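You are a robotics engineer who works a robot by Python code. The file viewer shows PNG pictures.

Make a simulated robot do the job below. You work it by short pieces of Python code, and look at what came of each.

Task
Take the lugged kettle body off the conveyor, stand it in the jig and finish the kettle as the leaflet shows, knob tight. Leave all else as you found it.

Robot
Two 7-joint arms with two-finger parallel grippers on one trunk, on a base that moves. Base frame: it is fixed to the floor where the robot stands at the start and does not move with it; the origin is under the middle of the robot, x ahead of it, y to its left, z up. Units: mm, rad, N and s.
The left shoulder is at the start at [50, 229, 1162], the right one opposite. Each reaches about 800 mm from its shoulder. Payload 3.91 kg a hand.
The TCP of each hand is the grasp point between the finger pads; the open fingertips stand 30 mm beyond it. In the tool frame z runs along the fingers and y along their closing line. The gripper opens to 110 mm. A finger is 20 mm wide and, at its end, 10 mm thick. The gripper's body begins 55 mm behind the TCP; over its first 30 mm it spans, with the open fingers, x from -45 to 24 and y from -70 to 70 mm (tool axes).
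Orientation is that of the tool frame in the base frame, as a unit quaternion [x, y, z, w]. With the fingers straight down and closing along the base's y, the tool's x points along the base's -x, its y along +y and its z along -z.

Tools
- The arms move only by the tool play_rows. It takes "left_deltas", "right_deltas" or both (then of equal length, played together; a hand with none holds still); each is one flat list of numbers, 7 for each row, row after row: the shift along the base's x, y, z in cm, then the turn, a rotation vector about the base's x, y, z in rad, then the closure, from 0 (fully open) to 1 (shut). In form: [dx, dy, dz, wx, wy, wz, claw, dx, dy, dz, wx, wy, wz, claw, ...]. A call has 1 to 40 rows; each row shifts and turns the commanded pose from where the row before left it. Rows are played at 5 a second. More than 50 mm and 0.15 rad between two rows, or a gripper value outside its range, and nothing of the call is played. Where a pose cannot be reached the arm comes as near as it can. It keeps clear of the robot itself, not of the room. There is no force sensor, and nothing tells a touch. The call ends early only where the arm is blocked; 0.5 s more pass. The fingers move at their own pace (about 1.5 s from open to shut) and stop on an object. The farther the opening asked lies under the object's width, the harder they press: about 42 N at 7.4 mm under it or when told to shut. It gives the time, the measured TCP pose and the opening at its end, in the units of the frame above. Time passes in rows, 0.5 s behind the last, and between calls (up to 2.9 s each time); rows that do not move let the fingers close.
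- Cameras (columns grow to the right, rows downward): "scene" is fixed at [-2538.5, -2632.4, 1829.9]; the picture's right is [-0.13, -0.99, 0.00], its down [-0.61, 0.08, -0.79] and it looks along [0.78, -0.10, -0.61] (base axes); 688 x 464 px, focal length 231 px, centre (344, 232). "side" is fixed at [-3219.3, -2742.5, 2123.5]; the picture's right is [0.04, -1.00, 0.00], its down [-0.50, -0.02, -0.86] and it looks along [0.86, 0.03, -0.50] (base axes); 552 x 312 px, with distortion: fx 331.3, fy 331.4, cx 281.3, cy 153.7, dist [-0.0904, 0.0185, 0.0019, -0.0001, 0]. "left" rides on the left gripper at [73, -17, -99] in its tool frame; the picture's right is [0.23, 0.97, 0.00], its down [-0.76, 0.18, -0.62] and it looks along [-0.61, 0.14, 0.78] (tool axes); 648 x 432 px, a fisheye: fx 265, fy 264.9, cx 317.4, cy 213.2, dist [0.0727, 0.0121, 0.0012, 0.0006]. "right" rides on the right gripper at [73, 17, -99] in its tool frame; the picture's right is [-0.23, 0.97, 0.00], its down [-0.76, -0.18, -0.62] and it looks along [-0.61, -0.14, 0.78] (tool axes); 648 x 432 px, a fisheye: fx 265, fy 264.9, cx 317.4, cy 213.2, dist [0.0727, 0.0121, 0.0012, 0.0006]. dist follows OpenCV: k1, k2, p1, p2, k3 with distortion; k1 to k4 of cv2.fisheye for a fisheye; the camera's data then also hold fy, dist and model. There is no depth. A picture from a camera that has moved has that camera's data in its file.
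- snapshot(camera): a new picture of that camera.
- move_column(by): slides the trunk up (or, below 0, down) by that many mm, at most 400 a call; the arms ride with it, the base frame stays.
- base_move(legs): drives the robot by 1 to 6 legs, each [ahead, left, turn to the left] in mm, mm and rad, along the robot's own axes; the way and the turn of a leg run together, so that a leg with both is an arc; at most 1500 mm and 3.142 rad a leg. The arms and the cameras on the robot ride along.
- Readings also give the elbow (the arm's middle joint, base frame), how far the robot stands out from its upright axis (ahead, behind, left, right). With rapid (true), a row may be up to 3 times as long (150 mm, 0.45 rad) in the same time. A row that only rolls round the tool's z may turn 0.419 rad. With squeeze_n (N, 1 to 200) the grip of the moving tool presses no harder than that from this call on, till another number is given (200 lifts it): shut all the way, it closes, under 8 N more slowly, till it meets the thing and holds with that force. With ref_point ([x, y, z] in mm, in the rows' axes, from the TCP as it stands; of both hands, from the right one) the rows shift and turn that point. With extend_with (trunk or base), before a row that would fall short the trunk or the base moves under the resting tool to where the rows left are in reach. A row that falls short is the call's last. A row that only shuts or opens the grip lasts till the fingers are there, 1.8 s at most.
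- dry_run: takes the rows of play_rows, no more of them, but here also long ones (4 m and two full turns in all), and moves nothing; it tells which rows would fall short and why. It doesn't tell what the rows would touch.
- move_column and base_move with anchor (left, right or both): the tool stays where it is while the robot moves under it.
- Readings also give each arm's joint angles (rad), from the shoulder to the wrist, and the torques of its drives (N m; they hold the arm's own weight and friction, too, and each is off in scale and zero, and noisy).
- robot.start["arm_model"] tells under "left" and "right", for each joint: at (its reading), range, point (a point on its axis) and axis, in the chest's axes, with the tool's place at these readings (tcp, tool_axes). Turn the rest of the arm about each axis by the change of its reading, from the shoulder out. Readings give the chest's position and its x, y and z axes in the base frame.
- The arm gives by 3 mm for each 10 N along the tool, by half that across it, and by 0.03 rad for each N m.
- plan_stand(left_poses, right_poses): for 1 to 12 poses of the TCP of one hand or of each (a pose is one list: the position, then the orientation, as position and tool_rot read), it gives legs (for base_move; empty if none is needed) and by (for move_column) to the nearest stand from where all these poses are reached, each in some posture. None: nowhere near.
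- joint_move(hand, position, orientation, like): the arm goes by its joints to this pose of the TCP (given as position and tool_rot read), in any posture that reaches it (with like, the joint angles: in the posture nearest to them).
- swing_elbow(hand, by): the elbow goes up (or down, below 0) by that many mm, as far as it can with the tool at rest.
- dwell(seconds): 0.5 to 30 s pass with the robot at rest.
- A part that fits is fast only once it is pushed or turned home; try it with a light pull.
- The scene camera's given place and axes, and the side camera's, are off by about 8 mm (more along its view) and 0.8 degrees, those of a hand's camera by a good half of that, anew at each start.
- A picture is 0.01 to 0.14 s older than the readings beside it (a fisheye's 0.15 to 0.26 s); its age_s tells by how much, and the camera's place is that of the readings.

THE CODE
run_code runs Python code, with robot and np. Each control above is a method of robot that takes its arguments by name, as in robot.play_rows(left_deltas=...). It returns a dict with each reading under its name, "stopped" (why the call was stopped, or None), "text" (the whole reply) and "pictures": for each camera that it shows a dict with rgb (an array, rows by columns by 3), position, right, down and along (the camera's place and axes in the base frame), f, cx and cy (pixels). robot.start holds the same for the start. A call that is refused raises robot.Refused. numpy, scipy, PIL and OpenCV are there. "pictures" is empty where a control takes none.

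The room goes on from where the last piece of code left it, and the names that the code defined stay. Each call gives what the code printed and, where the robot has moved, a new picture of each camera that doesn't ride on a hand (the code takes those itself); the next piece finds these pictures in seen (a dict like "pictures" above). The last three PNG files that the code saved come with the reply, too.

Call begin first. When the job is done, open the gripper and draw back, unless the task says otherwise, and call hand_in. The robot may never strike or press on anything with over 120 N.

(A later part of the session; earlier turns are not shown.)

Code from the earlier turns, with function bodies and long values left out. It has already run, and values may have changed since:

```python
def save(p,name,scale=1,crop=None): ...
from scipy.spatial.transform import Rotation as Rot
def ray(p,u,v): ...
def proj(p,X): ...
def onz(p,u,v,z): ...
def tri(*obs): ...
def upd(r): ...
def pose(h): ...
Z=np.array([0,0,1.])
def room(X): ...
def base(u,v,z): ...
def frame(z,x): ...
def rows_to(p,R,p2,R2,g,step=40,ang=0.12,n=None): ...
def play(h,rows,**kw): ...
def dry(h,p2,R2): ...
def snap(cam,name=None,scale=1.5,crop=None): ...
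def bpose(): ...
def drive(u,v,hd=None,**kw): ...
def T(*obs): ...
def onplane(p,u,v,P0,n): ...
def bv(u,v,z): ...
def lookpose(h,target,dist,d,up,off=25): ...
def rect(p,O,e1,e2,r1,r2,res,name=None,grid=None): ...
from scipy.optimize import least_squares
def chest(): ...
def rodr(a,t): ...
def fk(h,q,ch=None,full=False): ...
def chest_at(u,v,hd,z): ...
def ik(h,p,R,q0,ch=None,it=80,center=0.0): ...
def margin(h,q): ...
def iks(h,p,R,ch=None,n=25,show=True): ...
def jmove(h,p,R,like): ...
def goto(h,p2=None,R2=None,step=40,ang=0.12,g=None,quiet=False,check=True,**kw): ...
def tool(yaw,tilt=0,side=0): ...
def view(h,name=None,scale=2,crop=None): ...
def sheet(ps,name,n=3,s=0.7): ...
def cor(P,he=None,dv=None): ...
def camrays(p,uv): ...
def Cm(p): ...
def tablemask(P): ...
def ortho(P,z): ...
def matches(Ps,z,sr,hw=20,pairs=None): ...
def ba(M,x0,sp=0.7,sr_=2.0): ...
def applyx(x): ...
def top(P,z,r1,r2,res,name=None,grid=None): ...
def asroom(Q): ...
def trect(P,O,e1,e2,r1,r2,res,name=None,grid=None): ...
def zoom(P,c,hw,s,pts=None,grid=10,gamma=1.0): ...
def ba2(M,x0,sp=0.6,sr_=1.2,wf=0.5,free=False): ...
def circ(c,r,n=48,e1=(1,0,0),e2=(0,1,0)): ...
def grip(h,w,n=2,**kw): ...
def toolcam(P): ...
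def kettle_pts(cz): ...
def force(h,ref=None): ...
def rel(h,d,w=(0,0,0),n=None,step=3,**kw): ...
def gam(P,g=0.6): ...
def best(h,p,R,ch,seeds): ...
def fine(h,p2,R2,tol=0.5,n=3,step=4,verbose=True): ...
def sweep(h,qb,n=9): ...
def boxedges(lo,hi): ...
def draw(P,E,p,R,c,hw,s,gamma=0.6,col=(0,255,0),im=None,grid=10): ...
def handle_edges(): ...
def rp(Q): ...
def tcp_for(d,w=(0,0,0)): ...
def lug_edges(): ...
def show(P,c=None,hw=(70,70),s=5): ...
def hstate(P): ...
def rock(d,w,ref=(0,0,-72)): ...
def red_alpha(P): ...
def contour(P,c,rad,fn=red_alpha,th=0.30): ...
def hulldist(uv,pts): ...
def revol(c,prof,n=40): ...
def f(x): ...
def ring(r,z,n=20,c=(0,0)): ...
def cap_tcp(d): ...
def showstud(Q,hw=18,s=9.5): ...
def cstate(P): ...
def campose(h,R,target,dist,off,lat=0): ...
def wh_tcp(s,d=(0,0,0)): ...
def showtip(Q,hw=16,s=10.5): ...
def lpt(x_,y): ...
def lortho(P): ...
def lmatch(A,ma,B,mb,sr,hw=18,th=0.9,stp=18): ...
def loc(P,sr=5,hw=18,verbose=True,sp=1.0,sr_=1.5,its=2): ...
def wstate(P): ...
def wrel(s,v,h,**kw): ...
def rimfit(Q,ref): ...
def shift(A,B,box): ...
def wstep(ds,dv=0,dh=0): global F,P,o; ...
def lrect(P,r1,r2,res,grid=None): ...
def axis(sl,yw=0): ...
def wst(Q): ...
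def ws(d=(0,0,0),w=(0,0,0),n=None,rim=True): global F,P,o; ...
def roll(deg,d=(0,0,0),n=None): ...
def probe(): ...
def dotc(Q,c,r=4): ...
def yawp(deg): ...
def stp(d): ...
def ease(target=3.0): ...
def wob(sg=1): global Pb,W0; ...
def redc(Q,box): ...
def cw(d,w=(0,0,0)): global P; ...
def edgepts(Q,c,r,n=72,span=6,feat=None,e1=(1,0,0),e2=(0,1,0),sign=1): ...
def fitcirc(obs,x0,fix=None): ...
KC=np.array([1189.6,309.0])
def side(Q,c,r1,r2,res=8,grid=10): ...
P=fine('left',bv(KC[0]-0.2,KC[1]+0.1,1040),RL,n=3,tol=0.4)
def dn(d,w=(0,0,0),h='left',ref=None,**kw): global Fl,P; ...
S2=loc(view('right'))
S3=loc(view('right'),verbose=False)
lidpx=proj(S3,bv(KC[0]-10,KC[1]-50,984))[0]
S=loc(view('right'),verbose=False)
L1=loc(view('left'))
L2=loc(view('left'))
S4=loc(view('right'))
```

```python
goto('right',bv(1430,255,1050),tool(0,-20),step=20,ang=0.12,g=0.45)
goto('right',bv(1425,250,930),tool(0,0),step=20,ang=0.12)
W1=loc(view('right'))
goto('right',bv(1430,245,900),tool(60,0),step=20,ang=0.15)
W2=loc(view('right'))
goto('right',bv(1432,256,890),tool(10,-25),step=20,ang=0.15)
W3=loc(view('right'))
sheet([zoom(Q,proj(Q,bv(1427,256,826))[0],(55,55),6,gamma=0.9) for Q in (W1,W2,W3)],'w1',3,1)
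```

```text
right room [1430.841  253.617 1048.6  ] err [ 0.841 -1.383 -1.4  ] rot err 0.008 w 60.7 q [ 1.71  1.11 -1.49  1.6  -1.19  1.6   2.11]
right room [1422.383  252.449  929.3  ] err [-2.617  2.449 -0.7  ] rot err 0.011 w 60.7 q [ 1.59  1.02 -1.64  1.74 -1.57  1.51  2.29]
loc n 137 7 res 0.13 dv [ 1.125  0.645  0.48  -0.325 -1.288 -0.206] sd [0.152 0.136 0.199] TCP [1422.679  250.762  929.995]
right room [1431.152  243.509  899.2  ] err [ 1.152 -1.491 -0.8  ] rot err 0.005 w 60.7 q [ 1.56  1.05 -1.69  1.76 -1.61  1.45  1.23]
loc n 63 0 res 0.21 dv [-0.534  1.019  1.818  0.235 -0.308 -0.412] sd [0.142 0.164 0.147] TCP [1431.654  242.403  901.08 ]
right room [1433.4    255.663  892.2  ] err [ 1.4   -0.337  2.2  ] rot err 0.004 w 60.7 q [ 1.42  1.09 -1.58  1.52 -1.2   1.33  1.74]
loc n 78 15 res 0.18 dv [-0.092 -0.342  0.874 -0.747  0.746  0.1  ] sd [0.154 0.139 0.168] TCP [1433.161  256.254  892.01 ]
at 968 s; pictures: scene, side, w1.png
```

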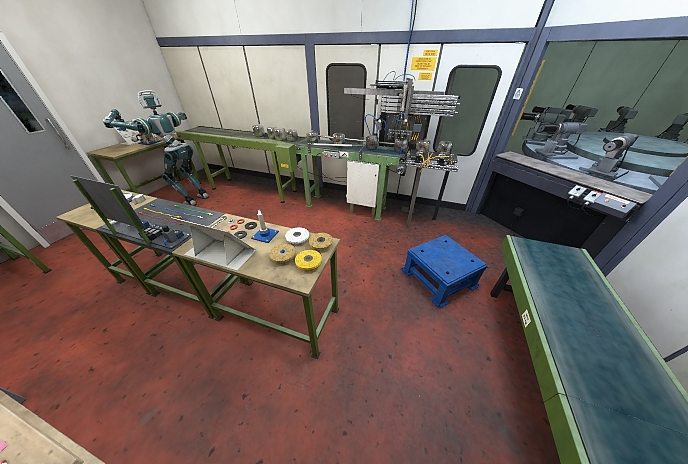

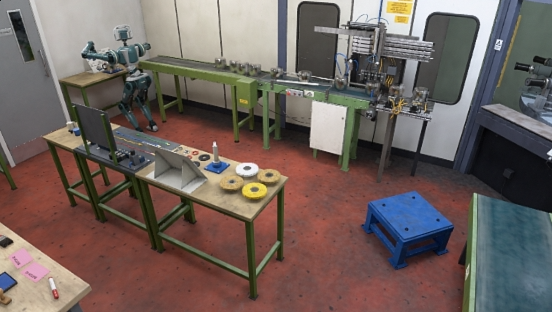

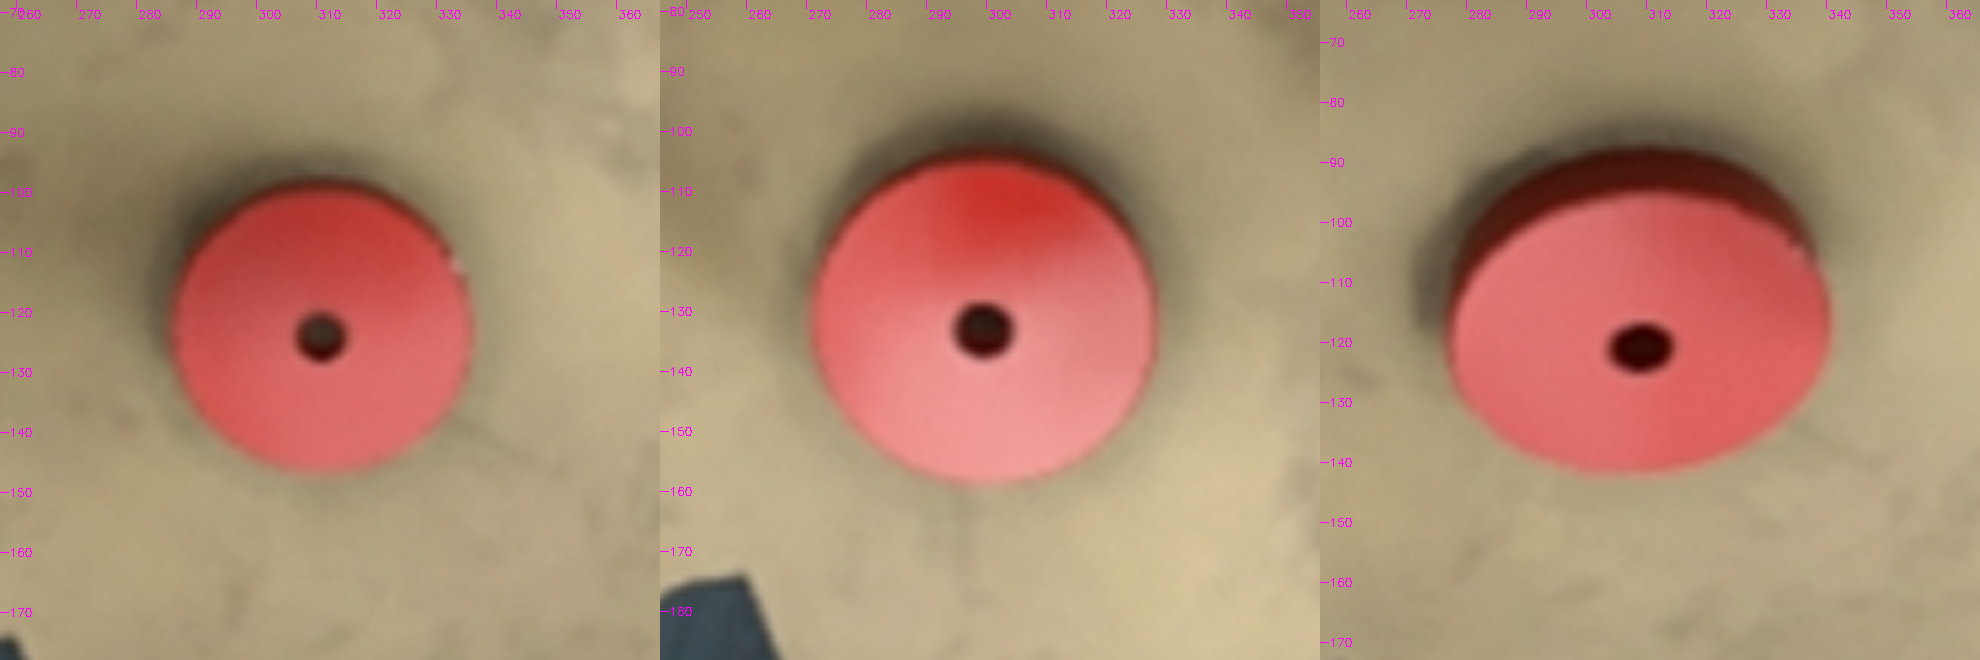

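```python
hs=[dotc(W1,(311,124),7),dotc(W2,(299.5,133),8),dotc(W3,(309,121),8)];print(hs)
print('hole',T(*[(Q,*h_) for Q,h_ in zip((W1,W2,W3),hs)]))
cs=[contour(Q,proj(Q,bv(1427,256,826))[0],50,th=0.19) for Q in (W1,W2,W3)]
def fw(x): return np.concatenate([hulldist(proj(Q,revol((x[0],x[1],0),[(820.5,x[2]),(x[3],x[2])],60)),c_) for Q,c_ in zip((W1,W2,W3),cs)])
s=least_squares(fw,[1427,256,19,827],loss='cauchy',f_scale=0.4);print(s.x,np.median(np.abs(s.fun)))
WX=s.x
sheet([zoom(Q,proj(Q,bv(WX[0],WX[1],826))[0],(40,40),8,pts=proj(Q,revol((WX[0],WX[1],0),[(820.5,WX[2]),(WX[3],WX[2])],30)),gamma=0.7) for Q in (W1,W2,W3)],'w1',3,1)
```

```text
[(np.float64(310.849365303244), np.float64(124.15373765867419)), (np.float64(299.51649716636905), np.float64(132.9480112827679)), (np.float64(309.2376561570494), np.float64(120.93233194527068))]
hole (array([1427.298,  257.137,  828.648]), [0.1, 0.2, 0.1])
[1426.873  257.2     19.013  827.947] 0.26144953319456476
at 968 s; pictures: w1.png
```

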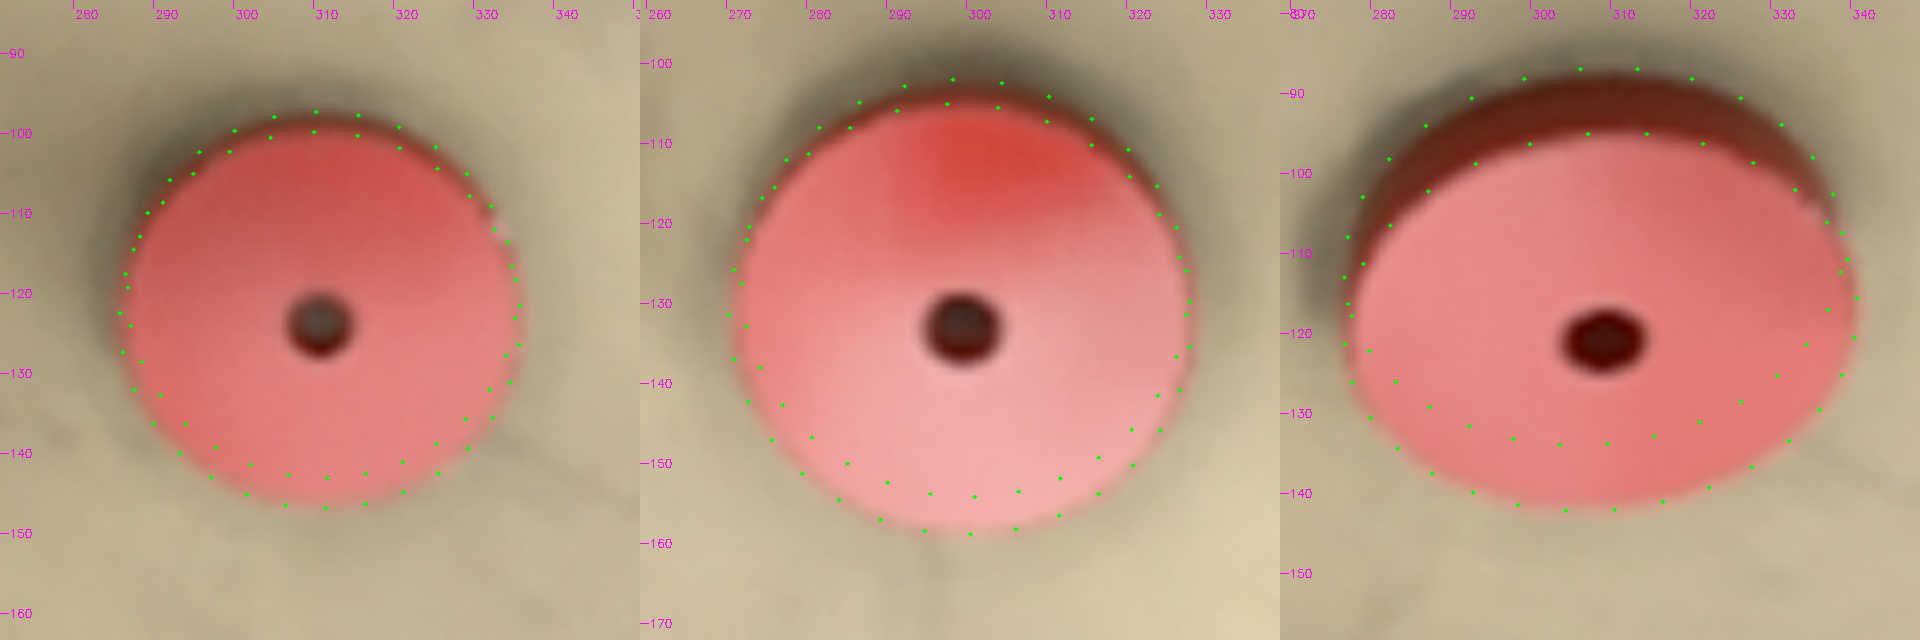

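```python
WC=np.array([1427.1,257.2]);RW=tool(10,0)
goto('right',bv(*WC,880),RW,step=10,g=1-54/110)
P=fine('right',bv(*WC,868),RW,n=2)
P=fine('right',bv(*WC,852.3),RW,n=3,tol=0.4)
tR=force('right');Pa=P
grip('right',0,2,squeeze_n=6);grip('right',0,2,squeeze_n=200)
W4=loc(view('right'));print(force('right',tR))
rel('right',(0,0,8),step=2);rel('right',(0,0,30),step=6)
W5=loc(view('right'))
sheet([zoom(Q,(321,180),(60,60),5,gamma=0.8) for Q in (Pa,W4,W5)],'w1',3,1)
```

```text
right room [1426.743  257.169  879.2  ] err [-0.357 -0.031 -0.8  ] rot err 0.006 w 53.7 q [ 1.52  1.   -1.71  1.68 -1.62  1.39  2.09]
  fine [1425.978  258.226  879.951] d [  1.122  -1.026 -11.951] w [-1.802 -3.054  3.462] dv [ 0.3 -0.4  0.  -0.2 -0.1  1.2]
  fine [1426.507  256.432  866.575] d [0.593 0.768 1.425] w [ 1.12   2.317 -2.343] dv [-0.5  1.3 -0.2 -0.5 -0.5 -0.5]
  fine [1427.208  257.815  867.658] d [-0.108 -0.615  0.342] w [-0.335  1.281 -1.448] dv [ 0.3 -0.1  0.3 -1.  -1.1  1.7]
  fine [1427.074  257.739  867.592] d [  0.026  -0.539 -15.292] w [-0.159  1.309 -1.957] dv [ 0.2 -0.1  0.3 -1.1 -1.1  2. ]
  fine [1427.705  256.376  853.299] d [-0.605  0.824 -0.999] w [ 0.876  3.215 -1.4  ] dv [-0.2  0.3  0.9 -0.9 -0.5  1.2]
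  fine [1427.321  257.357  852.262] d [-0.221 -0.157  0.038] w [ 3.518 -2.968  2.685] dv [-0.9  0.2  1.  -1.1 -0.9  0.2]
  fine [1426.813  258.395  852.429] d [ 0.287 -1.195 -0.129] w [ 3.621 -1.771  2.722] dv [-0.6  2.2  0.4 -0.5 -0.4  0.3]
right width 36.8
right width 36.2
loc n 76 0 res 0.20 dv [-0.826  0.222 -0.051  0.166 -0.503 -0.05 ] sd [0.088 0.105 0.159] TCP [1426.822  258.081  852.33 ]
[ 0.2 -0.1 -0. ]
loc n 93 2 res 0.20 dv [-0.146  0.046  0.501 -0.016 -0.501 -0.304] sd [0.126 0.127 0.194] TCP [1427.096  257.889  890.465]
at 983 s; pictures: scene, side, w1.png
```

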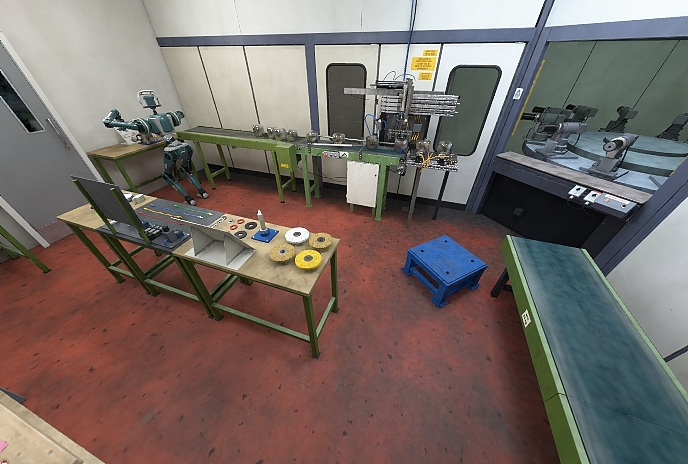

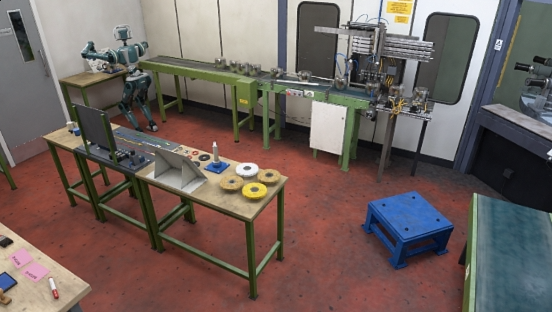

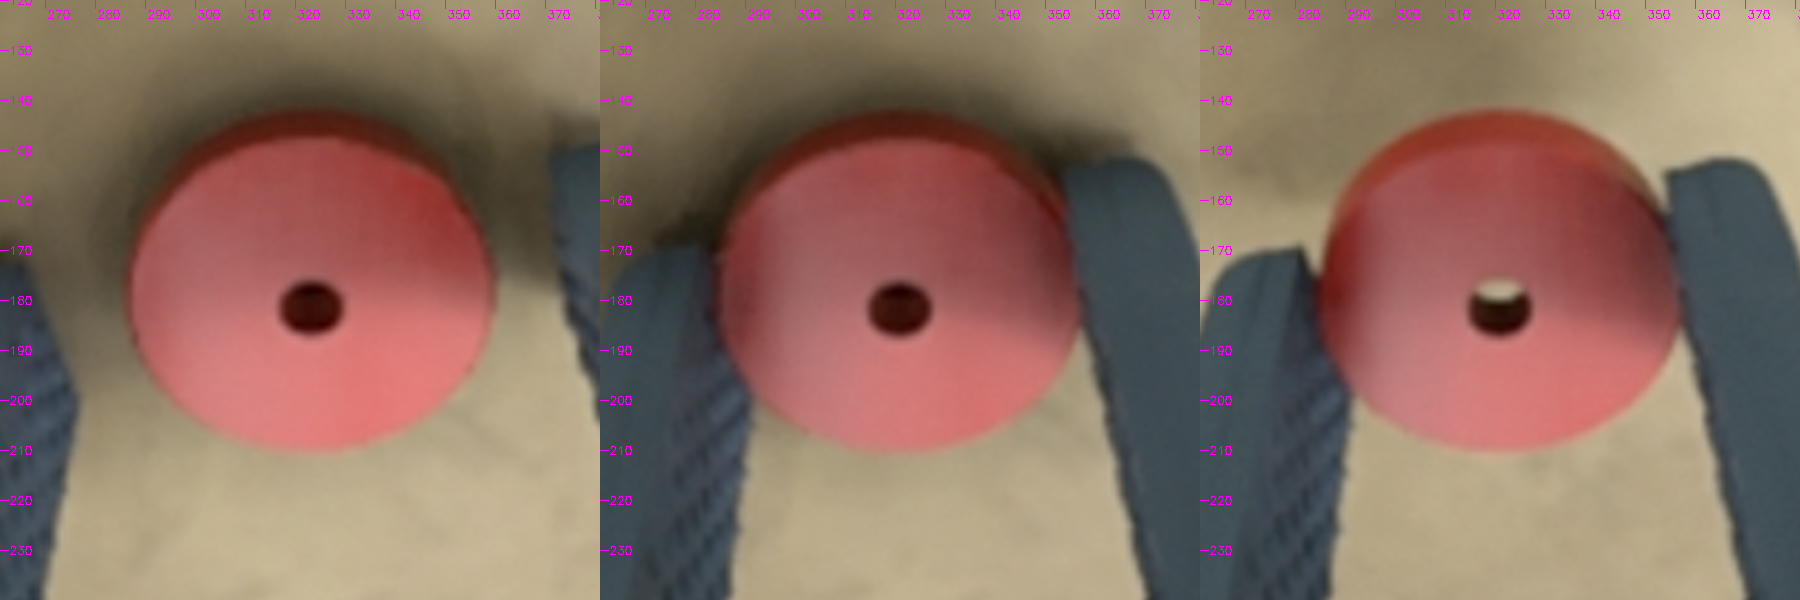

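```python
def onz(Q,px,z):
    s=least_squares(lambda x:proj(Q,bv(x[0],x[1],z))[0]-np.array(px),room(Q['position'])[:2]+[5,5]);return np.r_[s.x,z]
h4=dotc(W4,(321,182),9);pt,Rt=W4['true'];HT=Rt.inv().apply(bv(*onz(W4,h4,828.6))-pt);print('hole in tool',HT,h4)
WAX=Rt.inv().apply([0,0,-1]);print(WAX)
goto('right',bv(1427,257,1075),RW,step=25)
R90=tool(90,0)
goto('right',bv(1260,290,1080),tool(60,0),step=25,ang=0.12)
goto('right',bv(1189,280,1062),R90,step=15,ang=0.12)
V1=loc(view('right'))
goto('left',bv(990,300,1065),tool(180,-25),step=20,ang=0.12,g=0.0)
goto('left',bv(1030,305,1030),tool(180,-55),step=20,ang=0.1)
V2=loc(view('left'))
sheet([V1,V2],'w1',2,1.5)
```

```text
hole in tool [ 0.462  0.18  23.728] (np.float64(321.0181534534109), np.float64(181.5508438519359))
[0.004 0.004 1.   ]
right room [1426.334  255.74  1074.   ] err [-0.666 -1.26  -1.   ] rot err 0.010 w 36.2 q [ 1.89  0.96 -1.59  1.62 -1.38  1.81  2.07]
right room [1261.102  288.078 1082.1  ] err [ 1.102 -1.922  2.1  ] rot err 0.007 w 36.2 q [ 1.85  0.52 -1.54  1.44 -1.35  1.76  1.47]
right room [1188.849  282.151 1060.   ] err [-0.151  2.151 -2.   ] rot err 0.003 w 36.2 q [ 1.79  0.35 -1.52  1.4  -1.38  1.74  1.07]
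loc n 138 0 res 0.12 dv [-0.832 -0.446  0.772 -1.105 -0.608  0.734] sd [0.335 0.311 0.138] TCP [1188.619  281.983 1061.199]
left room [ 993.492  298.931 1066.7  ] err [ 3.492 -1.069  1.7  ] rot err 0.007 w 109.9 q [ 1.68  0.67 -1.39  1.47 -1.21  1.5   2.41]
left room [1027.99   302.707 1028.1  ] err [-2.01  -2.293 -1.9  ] rot err 0.005 w 109.9 q [ 1.36  0.76 -1.24  1.52 -0.98  1.12  2.17]
loc n 0 103 res 0.16 dv [ 0.44  -0.314 -0.402 -0.974  0.495 -0.37 ] sd [0.35  0.309 0.341] TCP [1028.773  304.502 1027.532]
at 994 s; pictures: scene, side, w1.png
```

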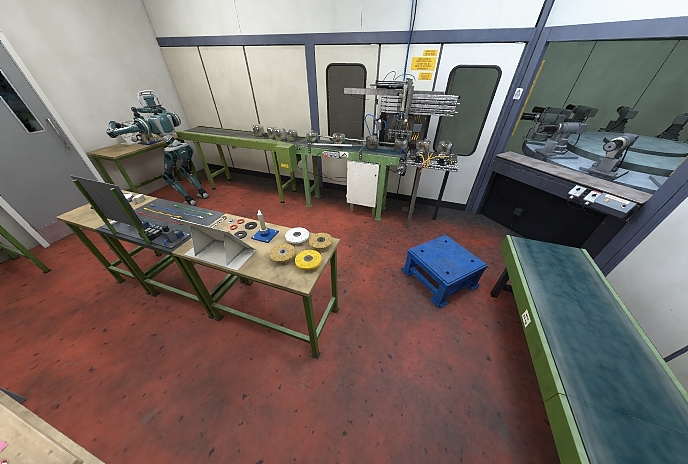

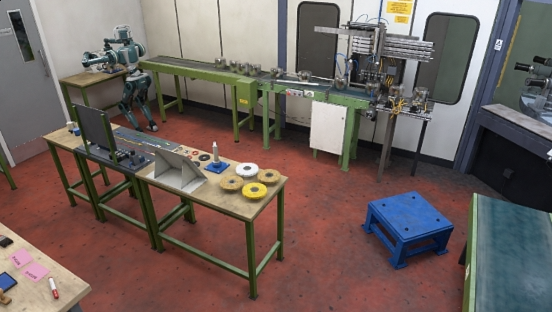

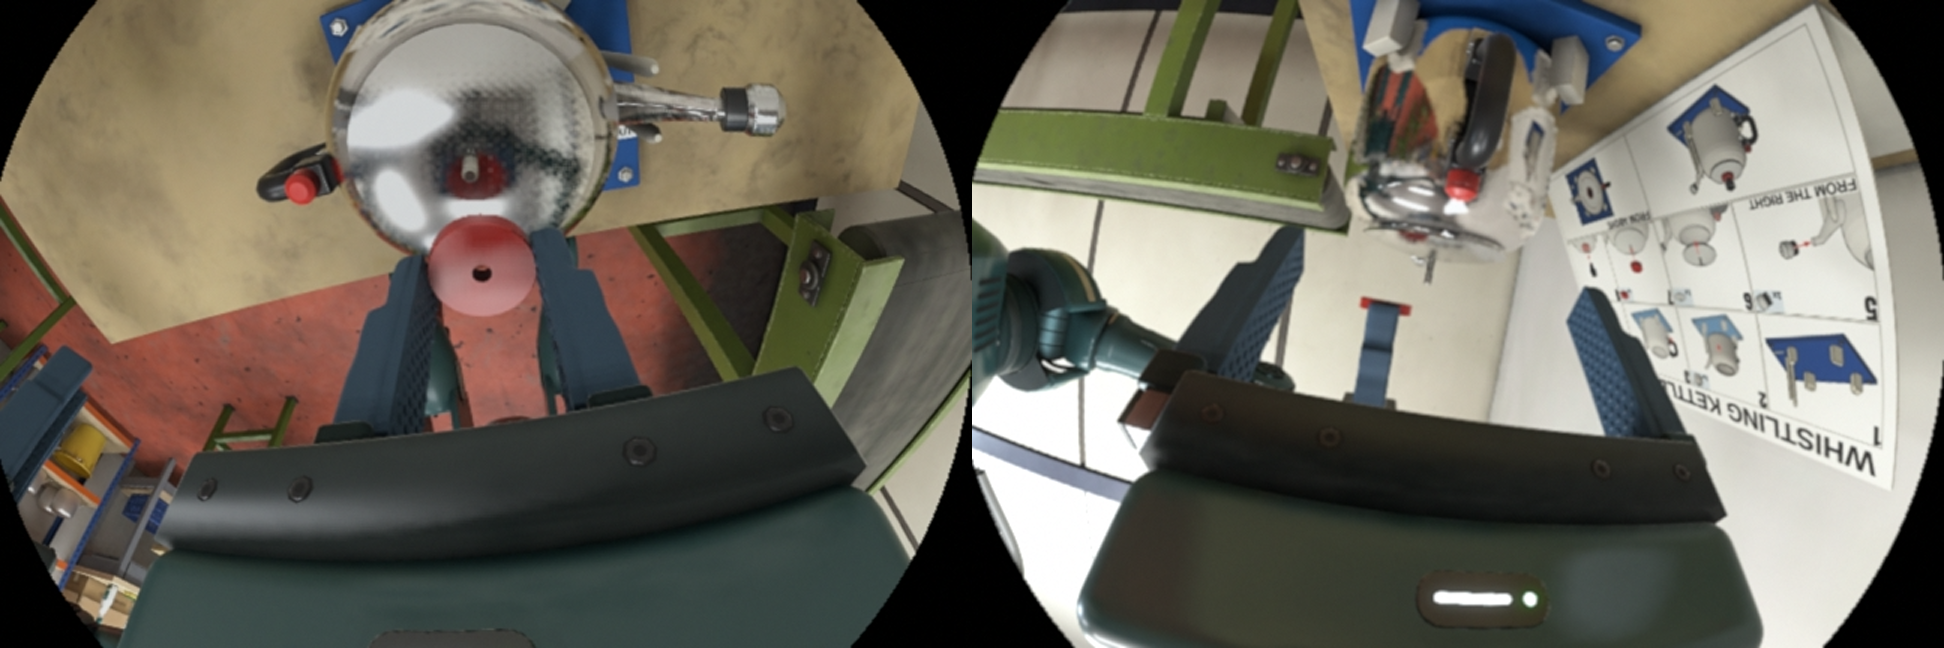

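```python
g=bv(1189.6,309.3,1012.3)
for Q in (V1,V2,L1,L2,S4): print(proj(Q,g))
sheet([zoom(Q,proj(Q,g)[0],(16,16),12,pts=proj(Q,circ((1189.6,309.3,1012.3),3,8)),gamma=0.9,grid=5) for Q in (V1,V2,L1,L2,S4)],'w1',5,1)
```

```text
[[310.848 115.959]]
[[303.291 189.143]]
[[316.361 170.612]]
[[353.829 247.988]]
[[326.134 187.808]]
at 994 s; pictures: w1.png
```

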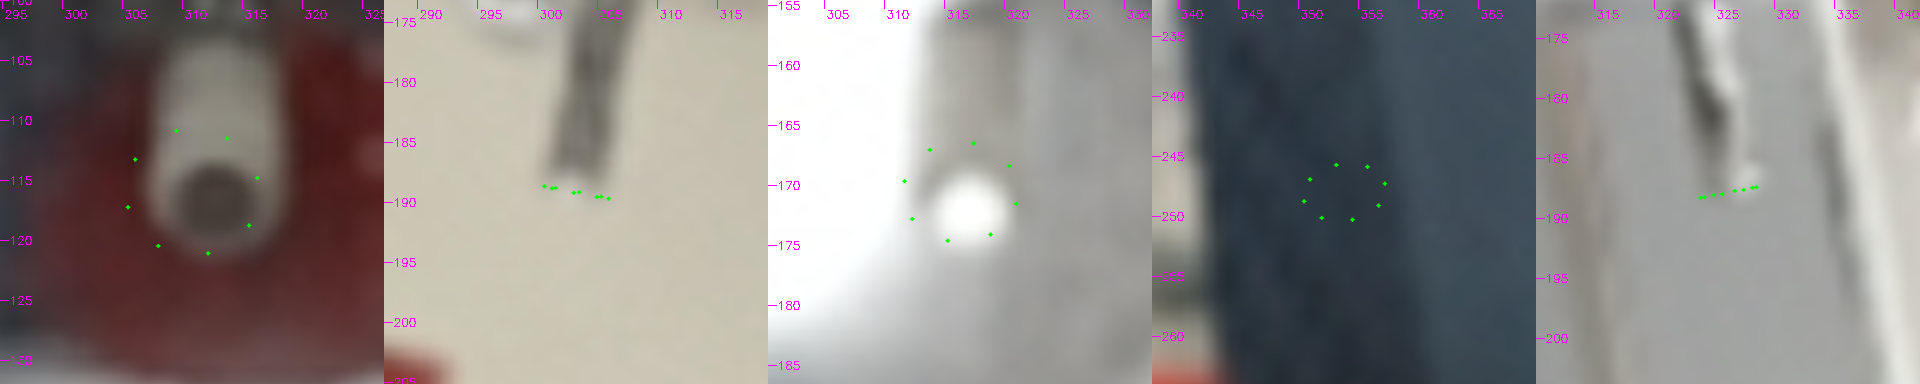

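```python
print(T((V1,312.7,116.5),(V2,303.0,189.7),(L1,317,172.2),(S4,326.4,188.6)));STUD,_=T((V1,312.7,116.5),(V2,303.0,189.7));print(STUD,_)
RWs=frame(-Z,R90.apply([1,0,0]))*Rot.align_vectors([[0,0,1]],[WAX])[0]
print(room(RWs.apply(WAX)))
def wtarget(zb): return bv(STUD[0],STUD[1],zb+8.1)-RWs.apply(HT)
goto('right',wtarget(1025),RWs,step=8)
P=fine('right',wtarget(1016),RWs,n=4,tol=0.35)
V3=loc(view('left'),verbose=False)
sheet([zoom(P,(321,165),(40,40),10,gamma=0.8,pts=proj(P,circ(STUD,3,12))),rect(V3,(STUD[0],STUD[1],0),(0,-1,0),(0,0,1),(-32,32),(980,1044),12.5,None,5)],'w1',2,1)
```

```text
(array([1190.344,  308.99 , 1013.157]), [0.2, 0.3, 0.3, 0.2])
[1190.557  309.081 1012.968] [0.1, 0.1]
[-0. -0. -1.]
right room [1188.118  307.78  1058.3  ] err [-2.365 -0.929  1.47 ] rot err 0.005 w 36.2 q [ 1.78  0.3  -1.53  1.28 -1.41  1.72  0.99]
  fine [1189.097  307.601 1057.822] d [ 1.386  1.109 -9.992] w [-5.145  1.229  3.07 ] dv [-0.7 -0.8 -0.7  0.4 -0.2  1.6]
  fine [1190.727  308.838 1047.927] d [-0.244 -0.128 -0.097] w [ 2.515  4.381 -5.487] dv [ 0.5  0.   0.1  0.2 -0.8  0.5]
  fine [1191.178  309.117 1047.941] d [-0.694 -0.407 -0.112] w [ 6.317 -4.374  3.816] dv [-0.1  0.7 -0.5  0.9 -0.4 -0.9]
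  fine [1190.046  308.352 1047.933] d [ 0.438  0.358 -0.103] w [-5.567  1.206  3.582] dv [ 0.3  0.   0.7  0.6 -0.4  0.2]
  fine [1189.992  308.564 1047.873] d [ 0.491  0.146 -0.044] w [-4.754  1.384 -4.993] dv [ 1.4 -0.7 -0.1  0.2 -1.4  1.4]
at 1000 s; pictures: scene, side, w1.png
```

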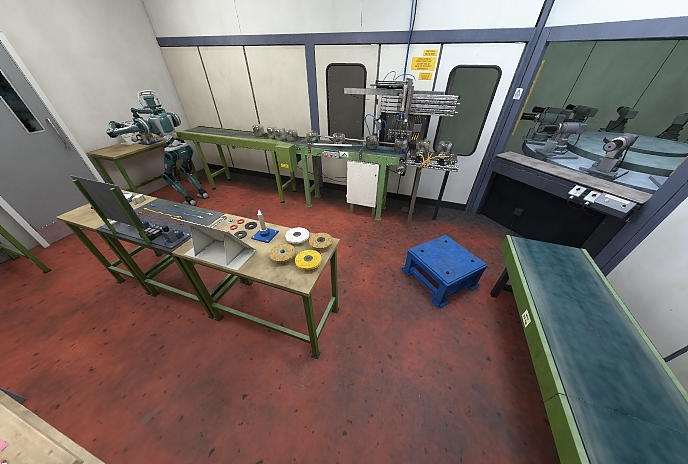

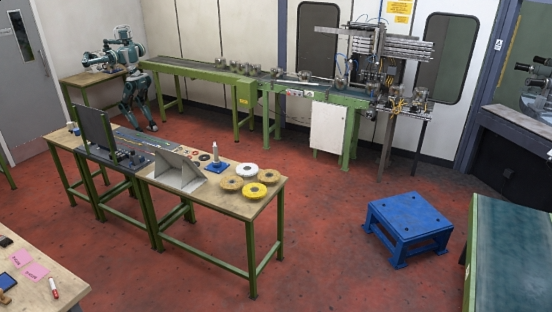

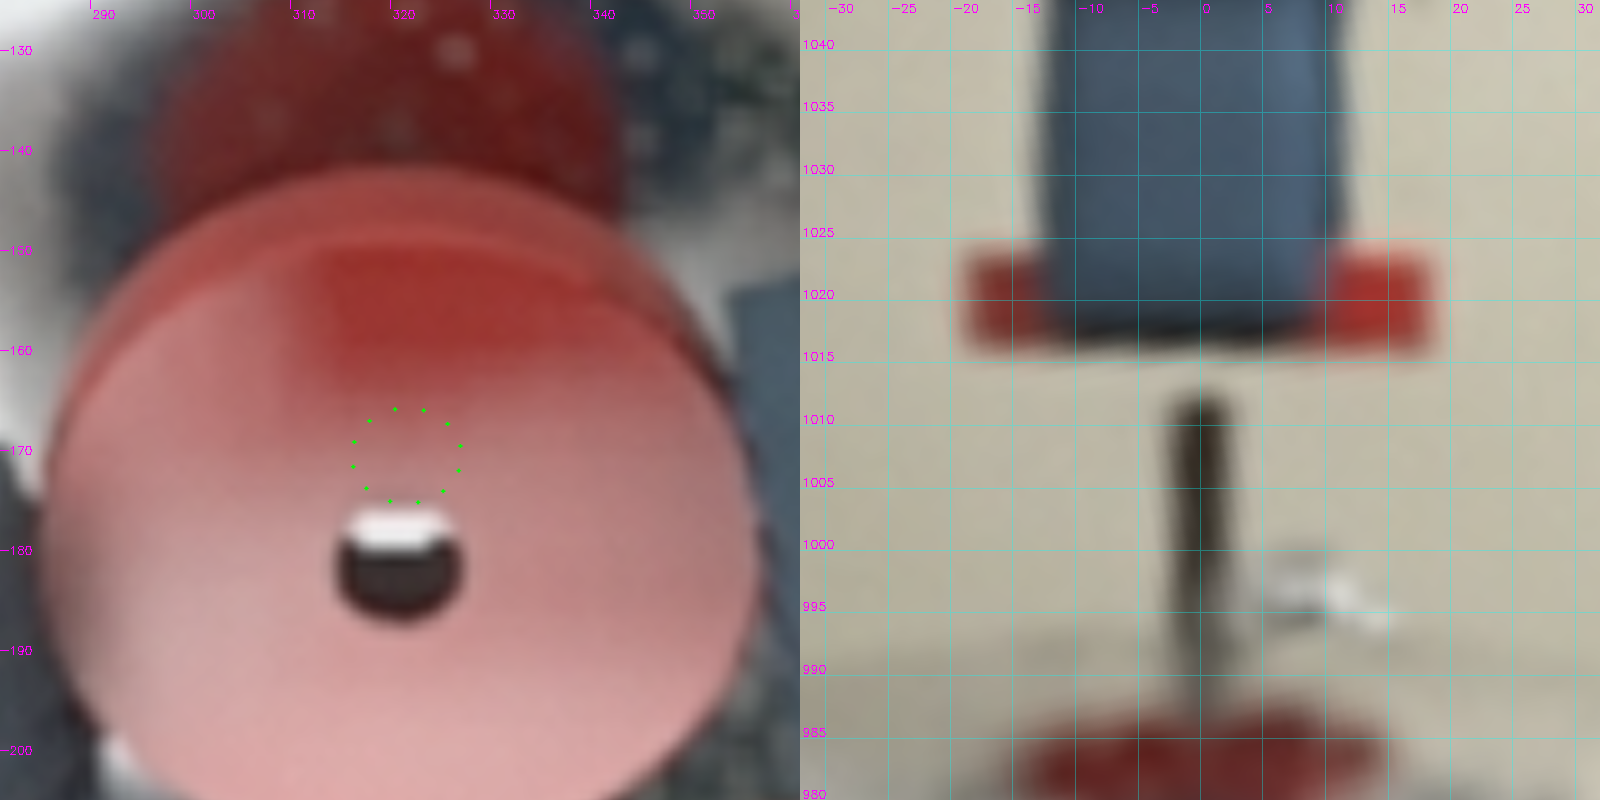

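```python
tR=force('right')
def wpos(): 
    pt,Rt=P['true'];return room(pt+Rt.apply(HT+8.1*WAX))
def dr(d,w=(0,0,0),**kw): return dn(d,w,h='right',ref=tR,**kw)
Pb=P
for k in range(8):
    e=STUD[:2]-wpos()[:2]
    dr((*np.clip(e*0.6,-0.5,0.5),-1.3));print('    washer bottom',np.round(wpos(),1),'hole',shift(Pb,P,(313,180,329,190)))
    if Fl[2]>3.5: break
V3=loc(view('left'),verbose=False)
sheet([zoom(P,(321,175),(40,40),10,gamma=0.8),rect(V3,(STUD[0],STUD[1],0),(0,-1,0),(0,0,1),(-32,32),(980,1044),12.5,None,5)],'w1',2,1)
```

```text
TCP [1190.   308.2 1046.7] tilt [-3.  2.] F [-0.6  0.7  0.9] t567 [ 0.   -0.01 -0.01]
    washer bottom [1190.1  308.8 1014.9] hole (array([0., 0.]), 1.0)
TCP [1190.9  309.7 1045.7] tilt [-3.  2.] F [0.3 0.6 0.8] t567 [0.   0.01 0.  ]
    washer bottom [1191.   310.2 1013.8] hole (array([0., 0.]), 1.0)
TCP [1190.9  309.2 1044.2] tilt [-3.  1.] F [ 0.6 -0.9  0.5] t567 [0.   0.01 0.  ]
    washer bottom [1191.   309.7 1012.4] hole (array([0., 0.]), 1.0)
TCP [1190.7  308.5 1042.7] tilt [-3.  2.] F [ 0.5 -0.9  0.5] t567 [ 0.    0.01 -0.01]
    washer bottom [1190.8  309.  1010.9] hole (array([ 0.  , -0.17]), 0.98)
TCP [1190.7  308.6 1041.4] tilt [-4.  1.] F [-0.1  0.4  1.1] t567 [-0.01  0.02  0.  ]
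    washer bottom [1190.8  309.1 1009.5] hole (array([0. , 0.5]), 0.96)
TCP [1190.3  308.2 1039.9] tilt [-3.  3.] F [-0.1  0.3  1. ] t567 [-0.01  0.01  0.  ]
    washer bottom [1190.5  308.8 1008.1] hole (array([0.17, 1.33]), 0.85)
TCP [1190.2  308.4 1038.5] tilt [-3.  2.] F [-0.2  0.4  1. ] t567 [0.   0.01 0.  ]
    washer bottom [1190.3  309.  1006.7] hole (array([0.17, 2.67]), 0.66)
TCP [1190.   308.4 1037.4] tilt [-3.  2.] F [-0.6  0.8  0.8] t567 [ 0.02  0.   -0.01]
    washer bottom [1190.1  309.  1005.6] hole (array([0.5, 4. ]), 0.55)
at 1009 s; pictures: scene, side, w1.png
```

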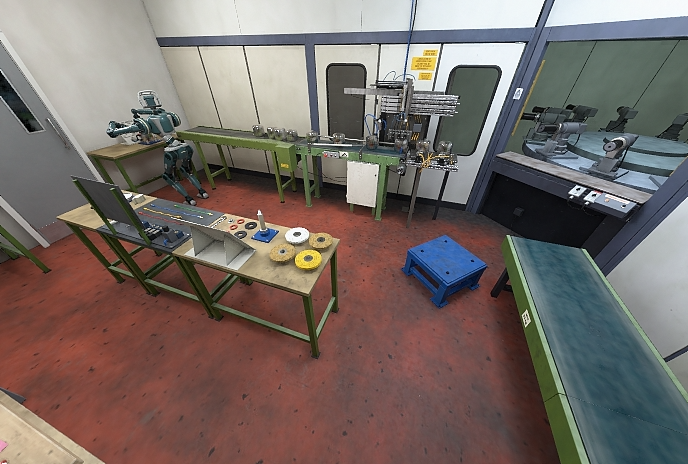

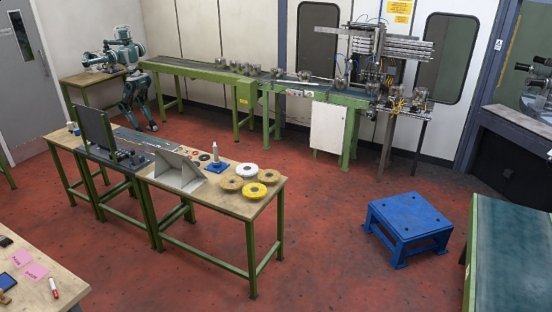

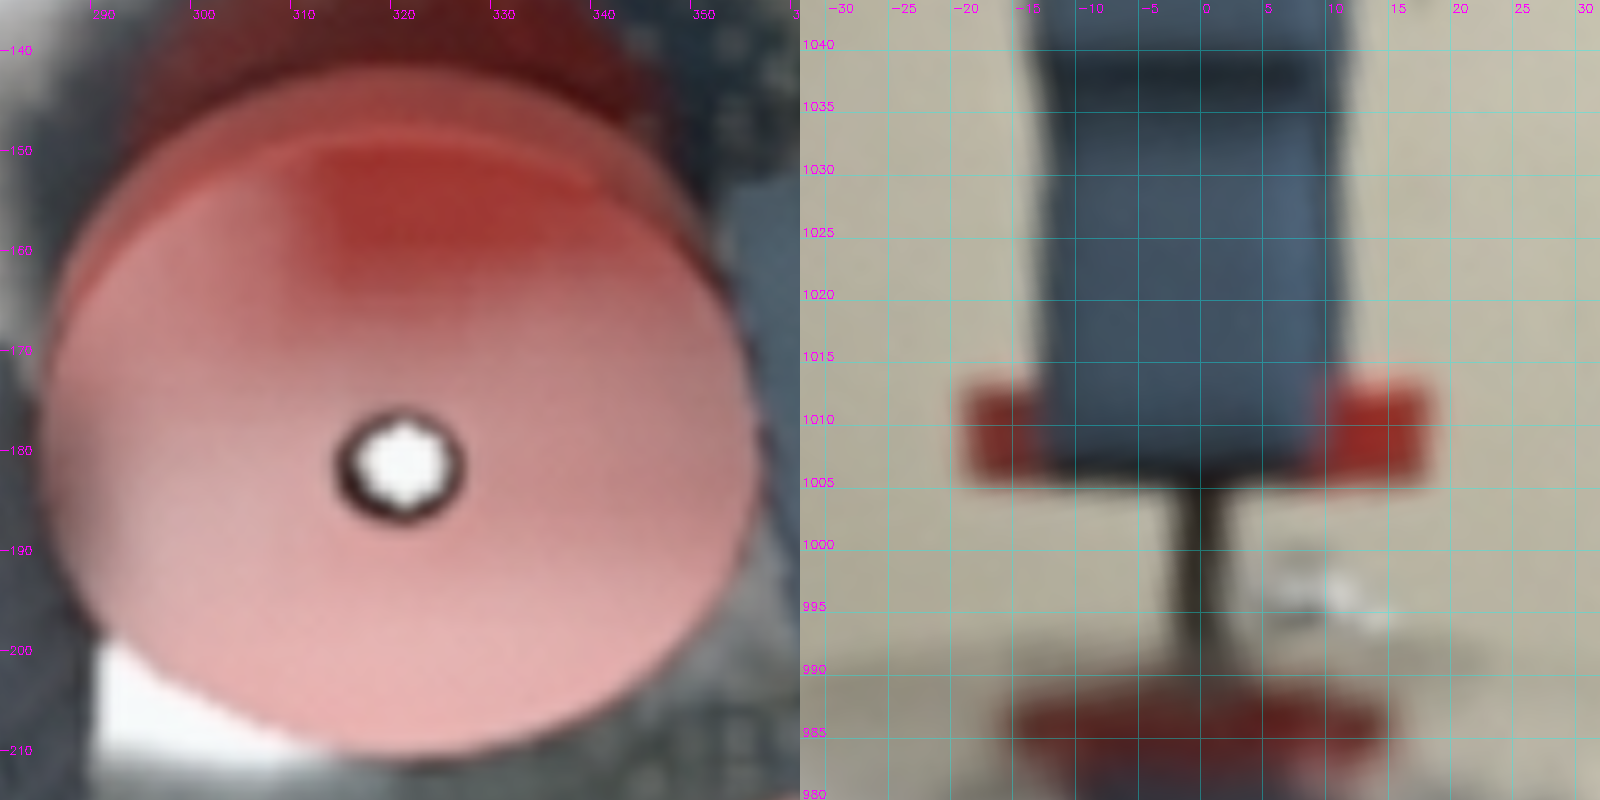

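```python
for k in range(14):
    e=STUD[:2]-wpos()[:2]
    dr((*(np.clip(e*0.5,-0.4,0.4) if Fl[2]<3 else (0,0)),-2.0 if wpos()[2]>995 else -1.2));print('    washer bottom',np.round(wpos(),1),'edge',shift(Pb,P,(305,200,335,216))[0])
    if Fl[2]>15: break
V3=loc(view('left'),verbose=False)
sheet([zoom(P,(321,175),(40,40),10,gamma=0.8),rect(V3,(STUD[0],STUD[1],0),(0,-1,0),(0,0,1),(-32,32),(970,1034),12.5,None,5)],'w1',2,1)
```

```text
TCP [1190.   308.6 1035. ] tilt [-3.  2.] F [-0.7  0.9  0.6] t567 [0.01 0.01 0.  ]
    washer bottom [1190.2  309.1 1003.2] edge [ 6.   -0.33]
TCP [1190.3  307.5 1033. ] tilt [-3.  2.] F [-0.6  0.3  0.6] t567 [-0.01  0.    0.  ]
    washer bottom [1190.5  308.  1001.2] edge [ 6.   -0.33]
TCP [1190.3  309.  1030.8] tilt [-2.  2.] F [-0.2  0.7  0.4] t567 [-0.02 -0.01 -0.01]
    washer bottom [1190.5  309.5  999. ] edge [ 6. -1.]
TCP [1190.7  309.1 1029.8] tilt [-3.  1.] F [-0.6  0.8  0.8] t567 [-0.02  0.    0.  ]
    washer bottom [1190.8  309.6  998. ] edge [ 6.   -1.33]
TCP [1190.3  309.1 1028.4] tilt [-3.  1.] F [-0.8  0.7  1. ] t567 [0.   0.01 0.  ]
    washer bottom [1190.4  309.6  996.6] edge [ 6.  -1.5]
TCP [1190.3  308.1 1026.8] tilt [-3.  3.] F [ 0.6 -0.7  0.3] t567 [0.   0.01 0.  ]
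    washer bottom [1190.4  308.7  995. ] edge [ 6.  -1.5]
TCP [1190.9  308.4 1024.6] tilt [-4.  2.] F [-0.9  0.4  1. ] t567 [-0.08  0.07 -0.02]
    washer bottom [1191.   309.   992.8] edge [ 6.   -1.17]
TCP [1190.9  308.7 1024.6] tilt [-4. -0.] F [ 0.9 -1.5  3.7] t567 [-0.25 -0.28  0.02]
    washer bottom [1191.   309.2  992.7] edge [ 5.67 -1.  ]
TCP [1190.9  308.8 1024.6] tilt [-4.  0.] F [ 1.6 -3.   6.4] t567 [-0.3  -0.37  0.03]
    washer bottom [1191.   309.3  992.7] edge [ 5.67 -1.  ]
TCP [1190.8  308.6 1024.5] tilt [-4.  4.] F [0.4 1.  7.8] t567 [ 0.01 -0.09  0.04]
    washer bottom [1190.9  309.2  992.7] edge [ 5.5 -1. ]
TCP [1190.9  308.7 1024.5] tilt [-4.  3.] F [ 0.7  0.8 11. ] t567 [ 0.08 -0.09  0.01]
    washer bottom [1191.   309.3  992.7] edge [ 5.5 -1. ]
TCP [1190.9  308.7 1024.5] tilt [-4.  3.] F [ 1.  -0.1 13.4] t567 [ 0.08 -0.13  0.01]
    washer bottom [1190.9  309.3  992.7] edge [ 5.5 -1. ]
TCP [1190.8  308.6 1024.5] tilt [-3.  3.] F [ 3.4  0.1 14.9] t567 [ 0.34 -0.37  0.03]
    washer bottom [1190.9  309.2  992.7] edge [ 5.67 -1.  ]
TCP [1190.8  308.4 1024.4] tilt [-4.  5.] F [ 0.9  0.5 16.6] t567 [ 0.12 -0.21  0.  ]
    washer bottom [1190.9  309.   992.6] edge [ 5.5 -1. ]
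at 1024 s; pictures: scene, side, w1.png
```

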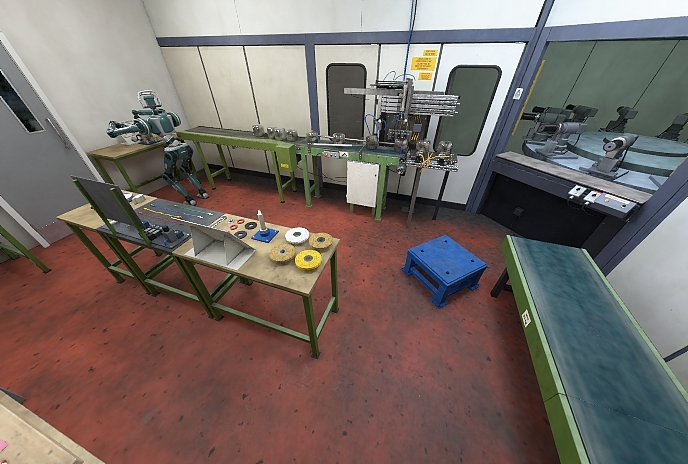

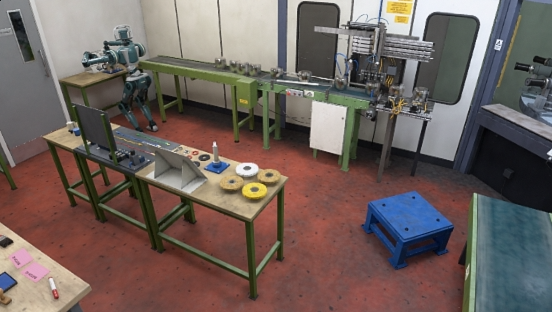

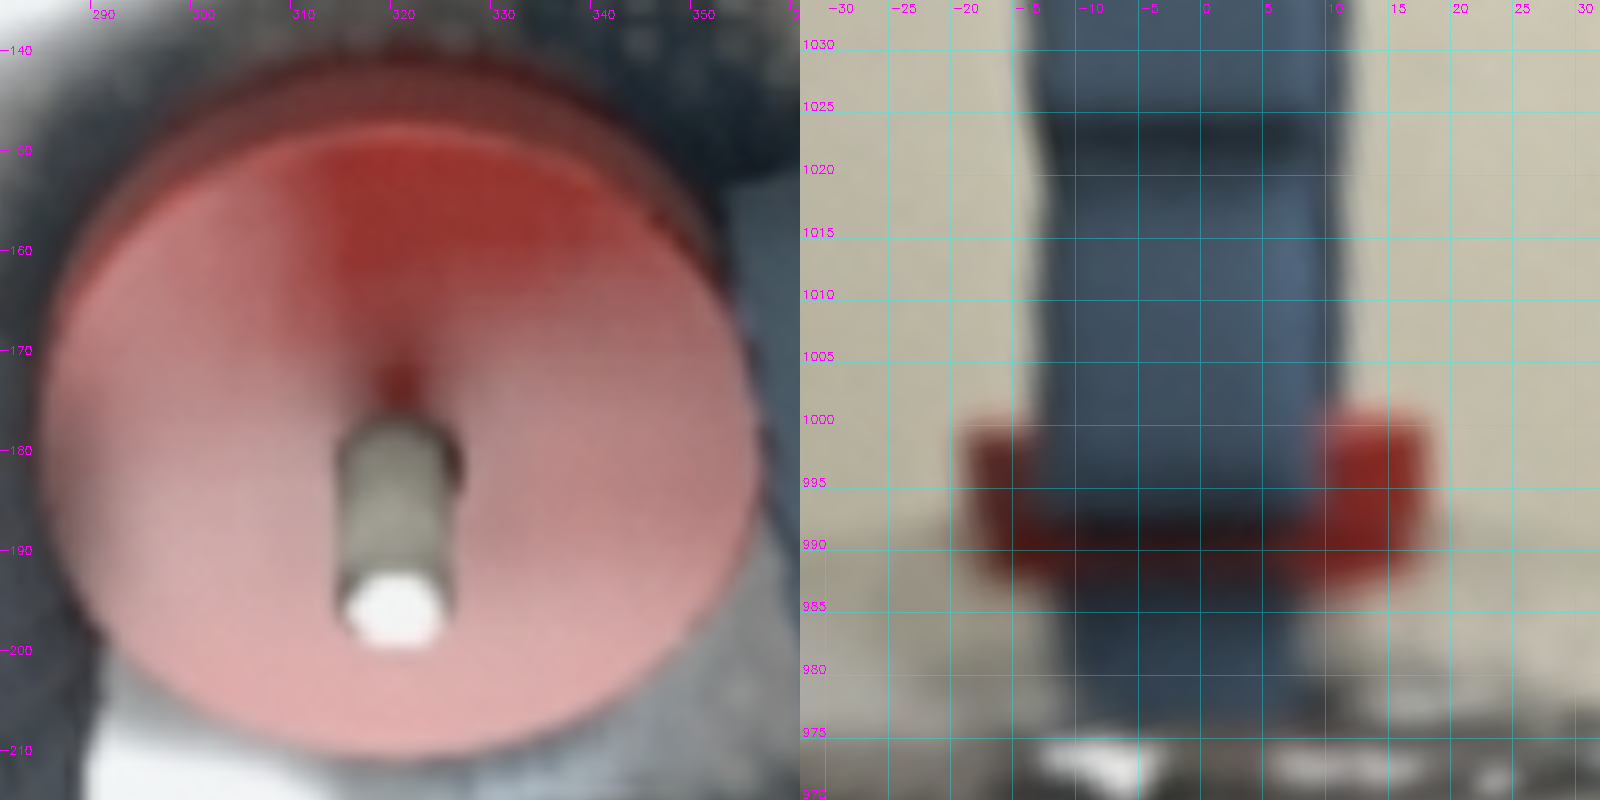

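```python
Pb=P
for k in range(8):
    if Fl[2]<2.5: break
    dr((0,0,float(np.clip((Fl[2]-1)*0.22,0.7,2.5))));print('    ',np.round(wpos(),1),'stud',shift(Pb,P,(312,188,329,203)))
for k in range(6):
    dr((0,0,0.5));print('    ',np.round(wpos(),1),'stud',shift(Pb,P,(312,188,329,203)))
    if Fl[2]<-2.2 or wpos()[2]>993.8: break
```

```text
TCP [1190.7  308.4 1024.5] tilt [-4.  4.] F [ 0.7  1.2 11.5] t567 [ 0.09 -0.15  0.  ]
     [1190.8  309.1  992.7] stud (array([0., 0.]), 1.0)
TCP [1190.9  308.7 1024.5] tilt [-4.  1.] F [ 0.4 -0.   6. ] t567 [ 0.02 -0.02 -0.01]
     [1191.   309.2  992.7] stud (array([0., 0.]), 1.0)
TCP [1190.8  308.7 1024.5] tilt [-4.  1.] F [0.5 0.  4.3] t567 [0.   0.02 0.  ]
     [1190.9  309.2  992.7] stud (array([0., 0.]), 1.0)
TCP [1190.8  308.8 1024.5] tilt [-4.  0.] F [0.2 0.3 5.3] t567 [0.   0.01 0.  ]
     [1190.9  309.3  992.7] stud (array([0., 0.]), 1.0)
TCP [1190.8  308.7 1024.5] tilt [-3. -1.] F [ 0.3 -0.1  2.6] t567 [-0.01  0.07 -0.01]
     [1190.9  309.2  992.7] stud (array([0., 0.]), 1.0)
TCP [1190.8  308.9 1024.6] tilt [-3. -2.] F [-0.  -0.   1.1] t567 [0.02 0.05 0.  ]
     [1191.   309.3  992.7] stud (array([0., 0.]), 1.0)
TCP [1190.8  308.9 1024.6] tilt [-2. -2.] F [0.3 0.6 2.4] t567 [ 0.04  0.05 -0.01]
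     [1190.9  309.3  992.8] stud (array([0.17, 0.  ]), 0.99)
TCP [1190.9  308.9 1024.5] tilt [-3. -2.] F [0.  0.8 2.5] t567 [0.05 0.04 0.  ]
     [1191.   309.3  992.7] stud (array([0.17, 0.  ]), 0.99)
TCP [1190.6  309.1 1024.6] tilt [-1. -5.] F [ 0.2  0.  -0.1] t567 [-0.01  0.01  0.  ]
     [1190.8  309.4  992.8] stud (array([0.17, 0.  ]), 0.99)
TCP [1190.7  308.6 1025.6] tilt [-1. -2.] F [ 0.4 -0.2 -1. ] t567 [-0.01 -0.01  0.  ]
     [1190.8  309.   993.8] stud (array([ 0.17, -1.33]), 1.0)
TCP [1190.6  308.5 1025.5] tilt [-1. -2.] F [-0.   0.5 -0. ] t567 [0.01 0.01 0.  ]
     [1190.8  308.9  993.7] stud (array([ 0.17, -1.17]), 1.0)
TCP [1190.7  308.6 1025.5] tilt [-1. -2.] F [-0.2  0.5 -0.1] t567 [-0.01  0.01 -0.01]
     [1190.9  309.   993.7] stud (array([ 0.  , -1.17]), 1.0)
at 1035 s; pictures: scene, side
```

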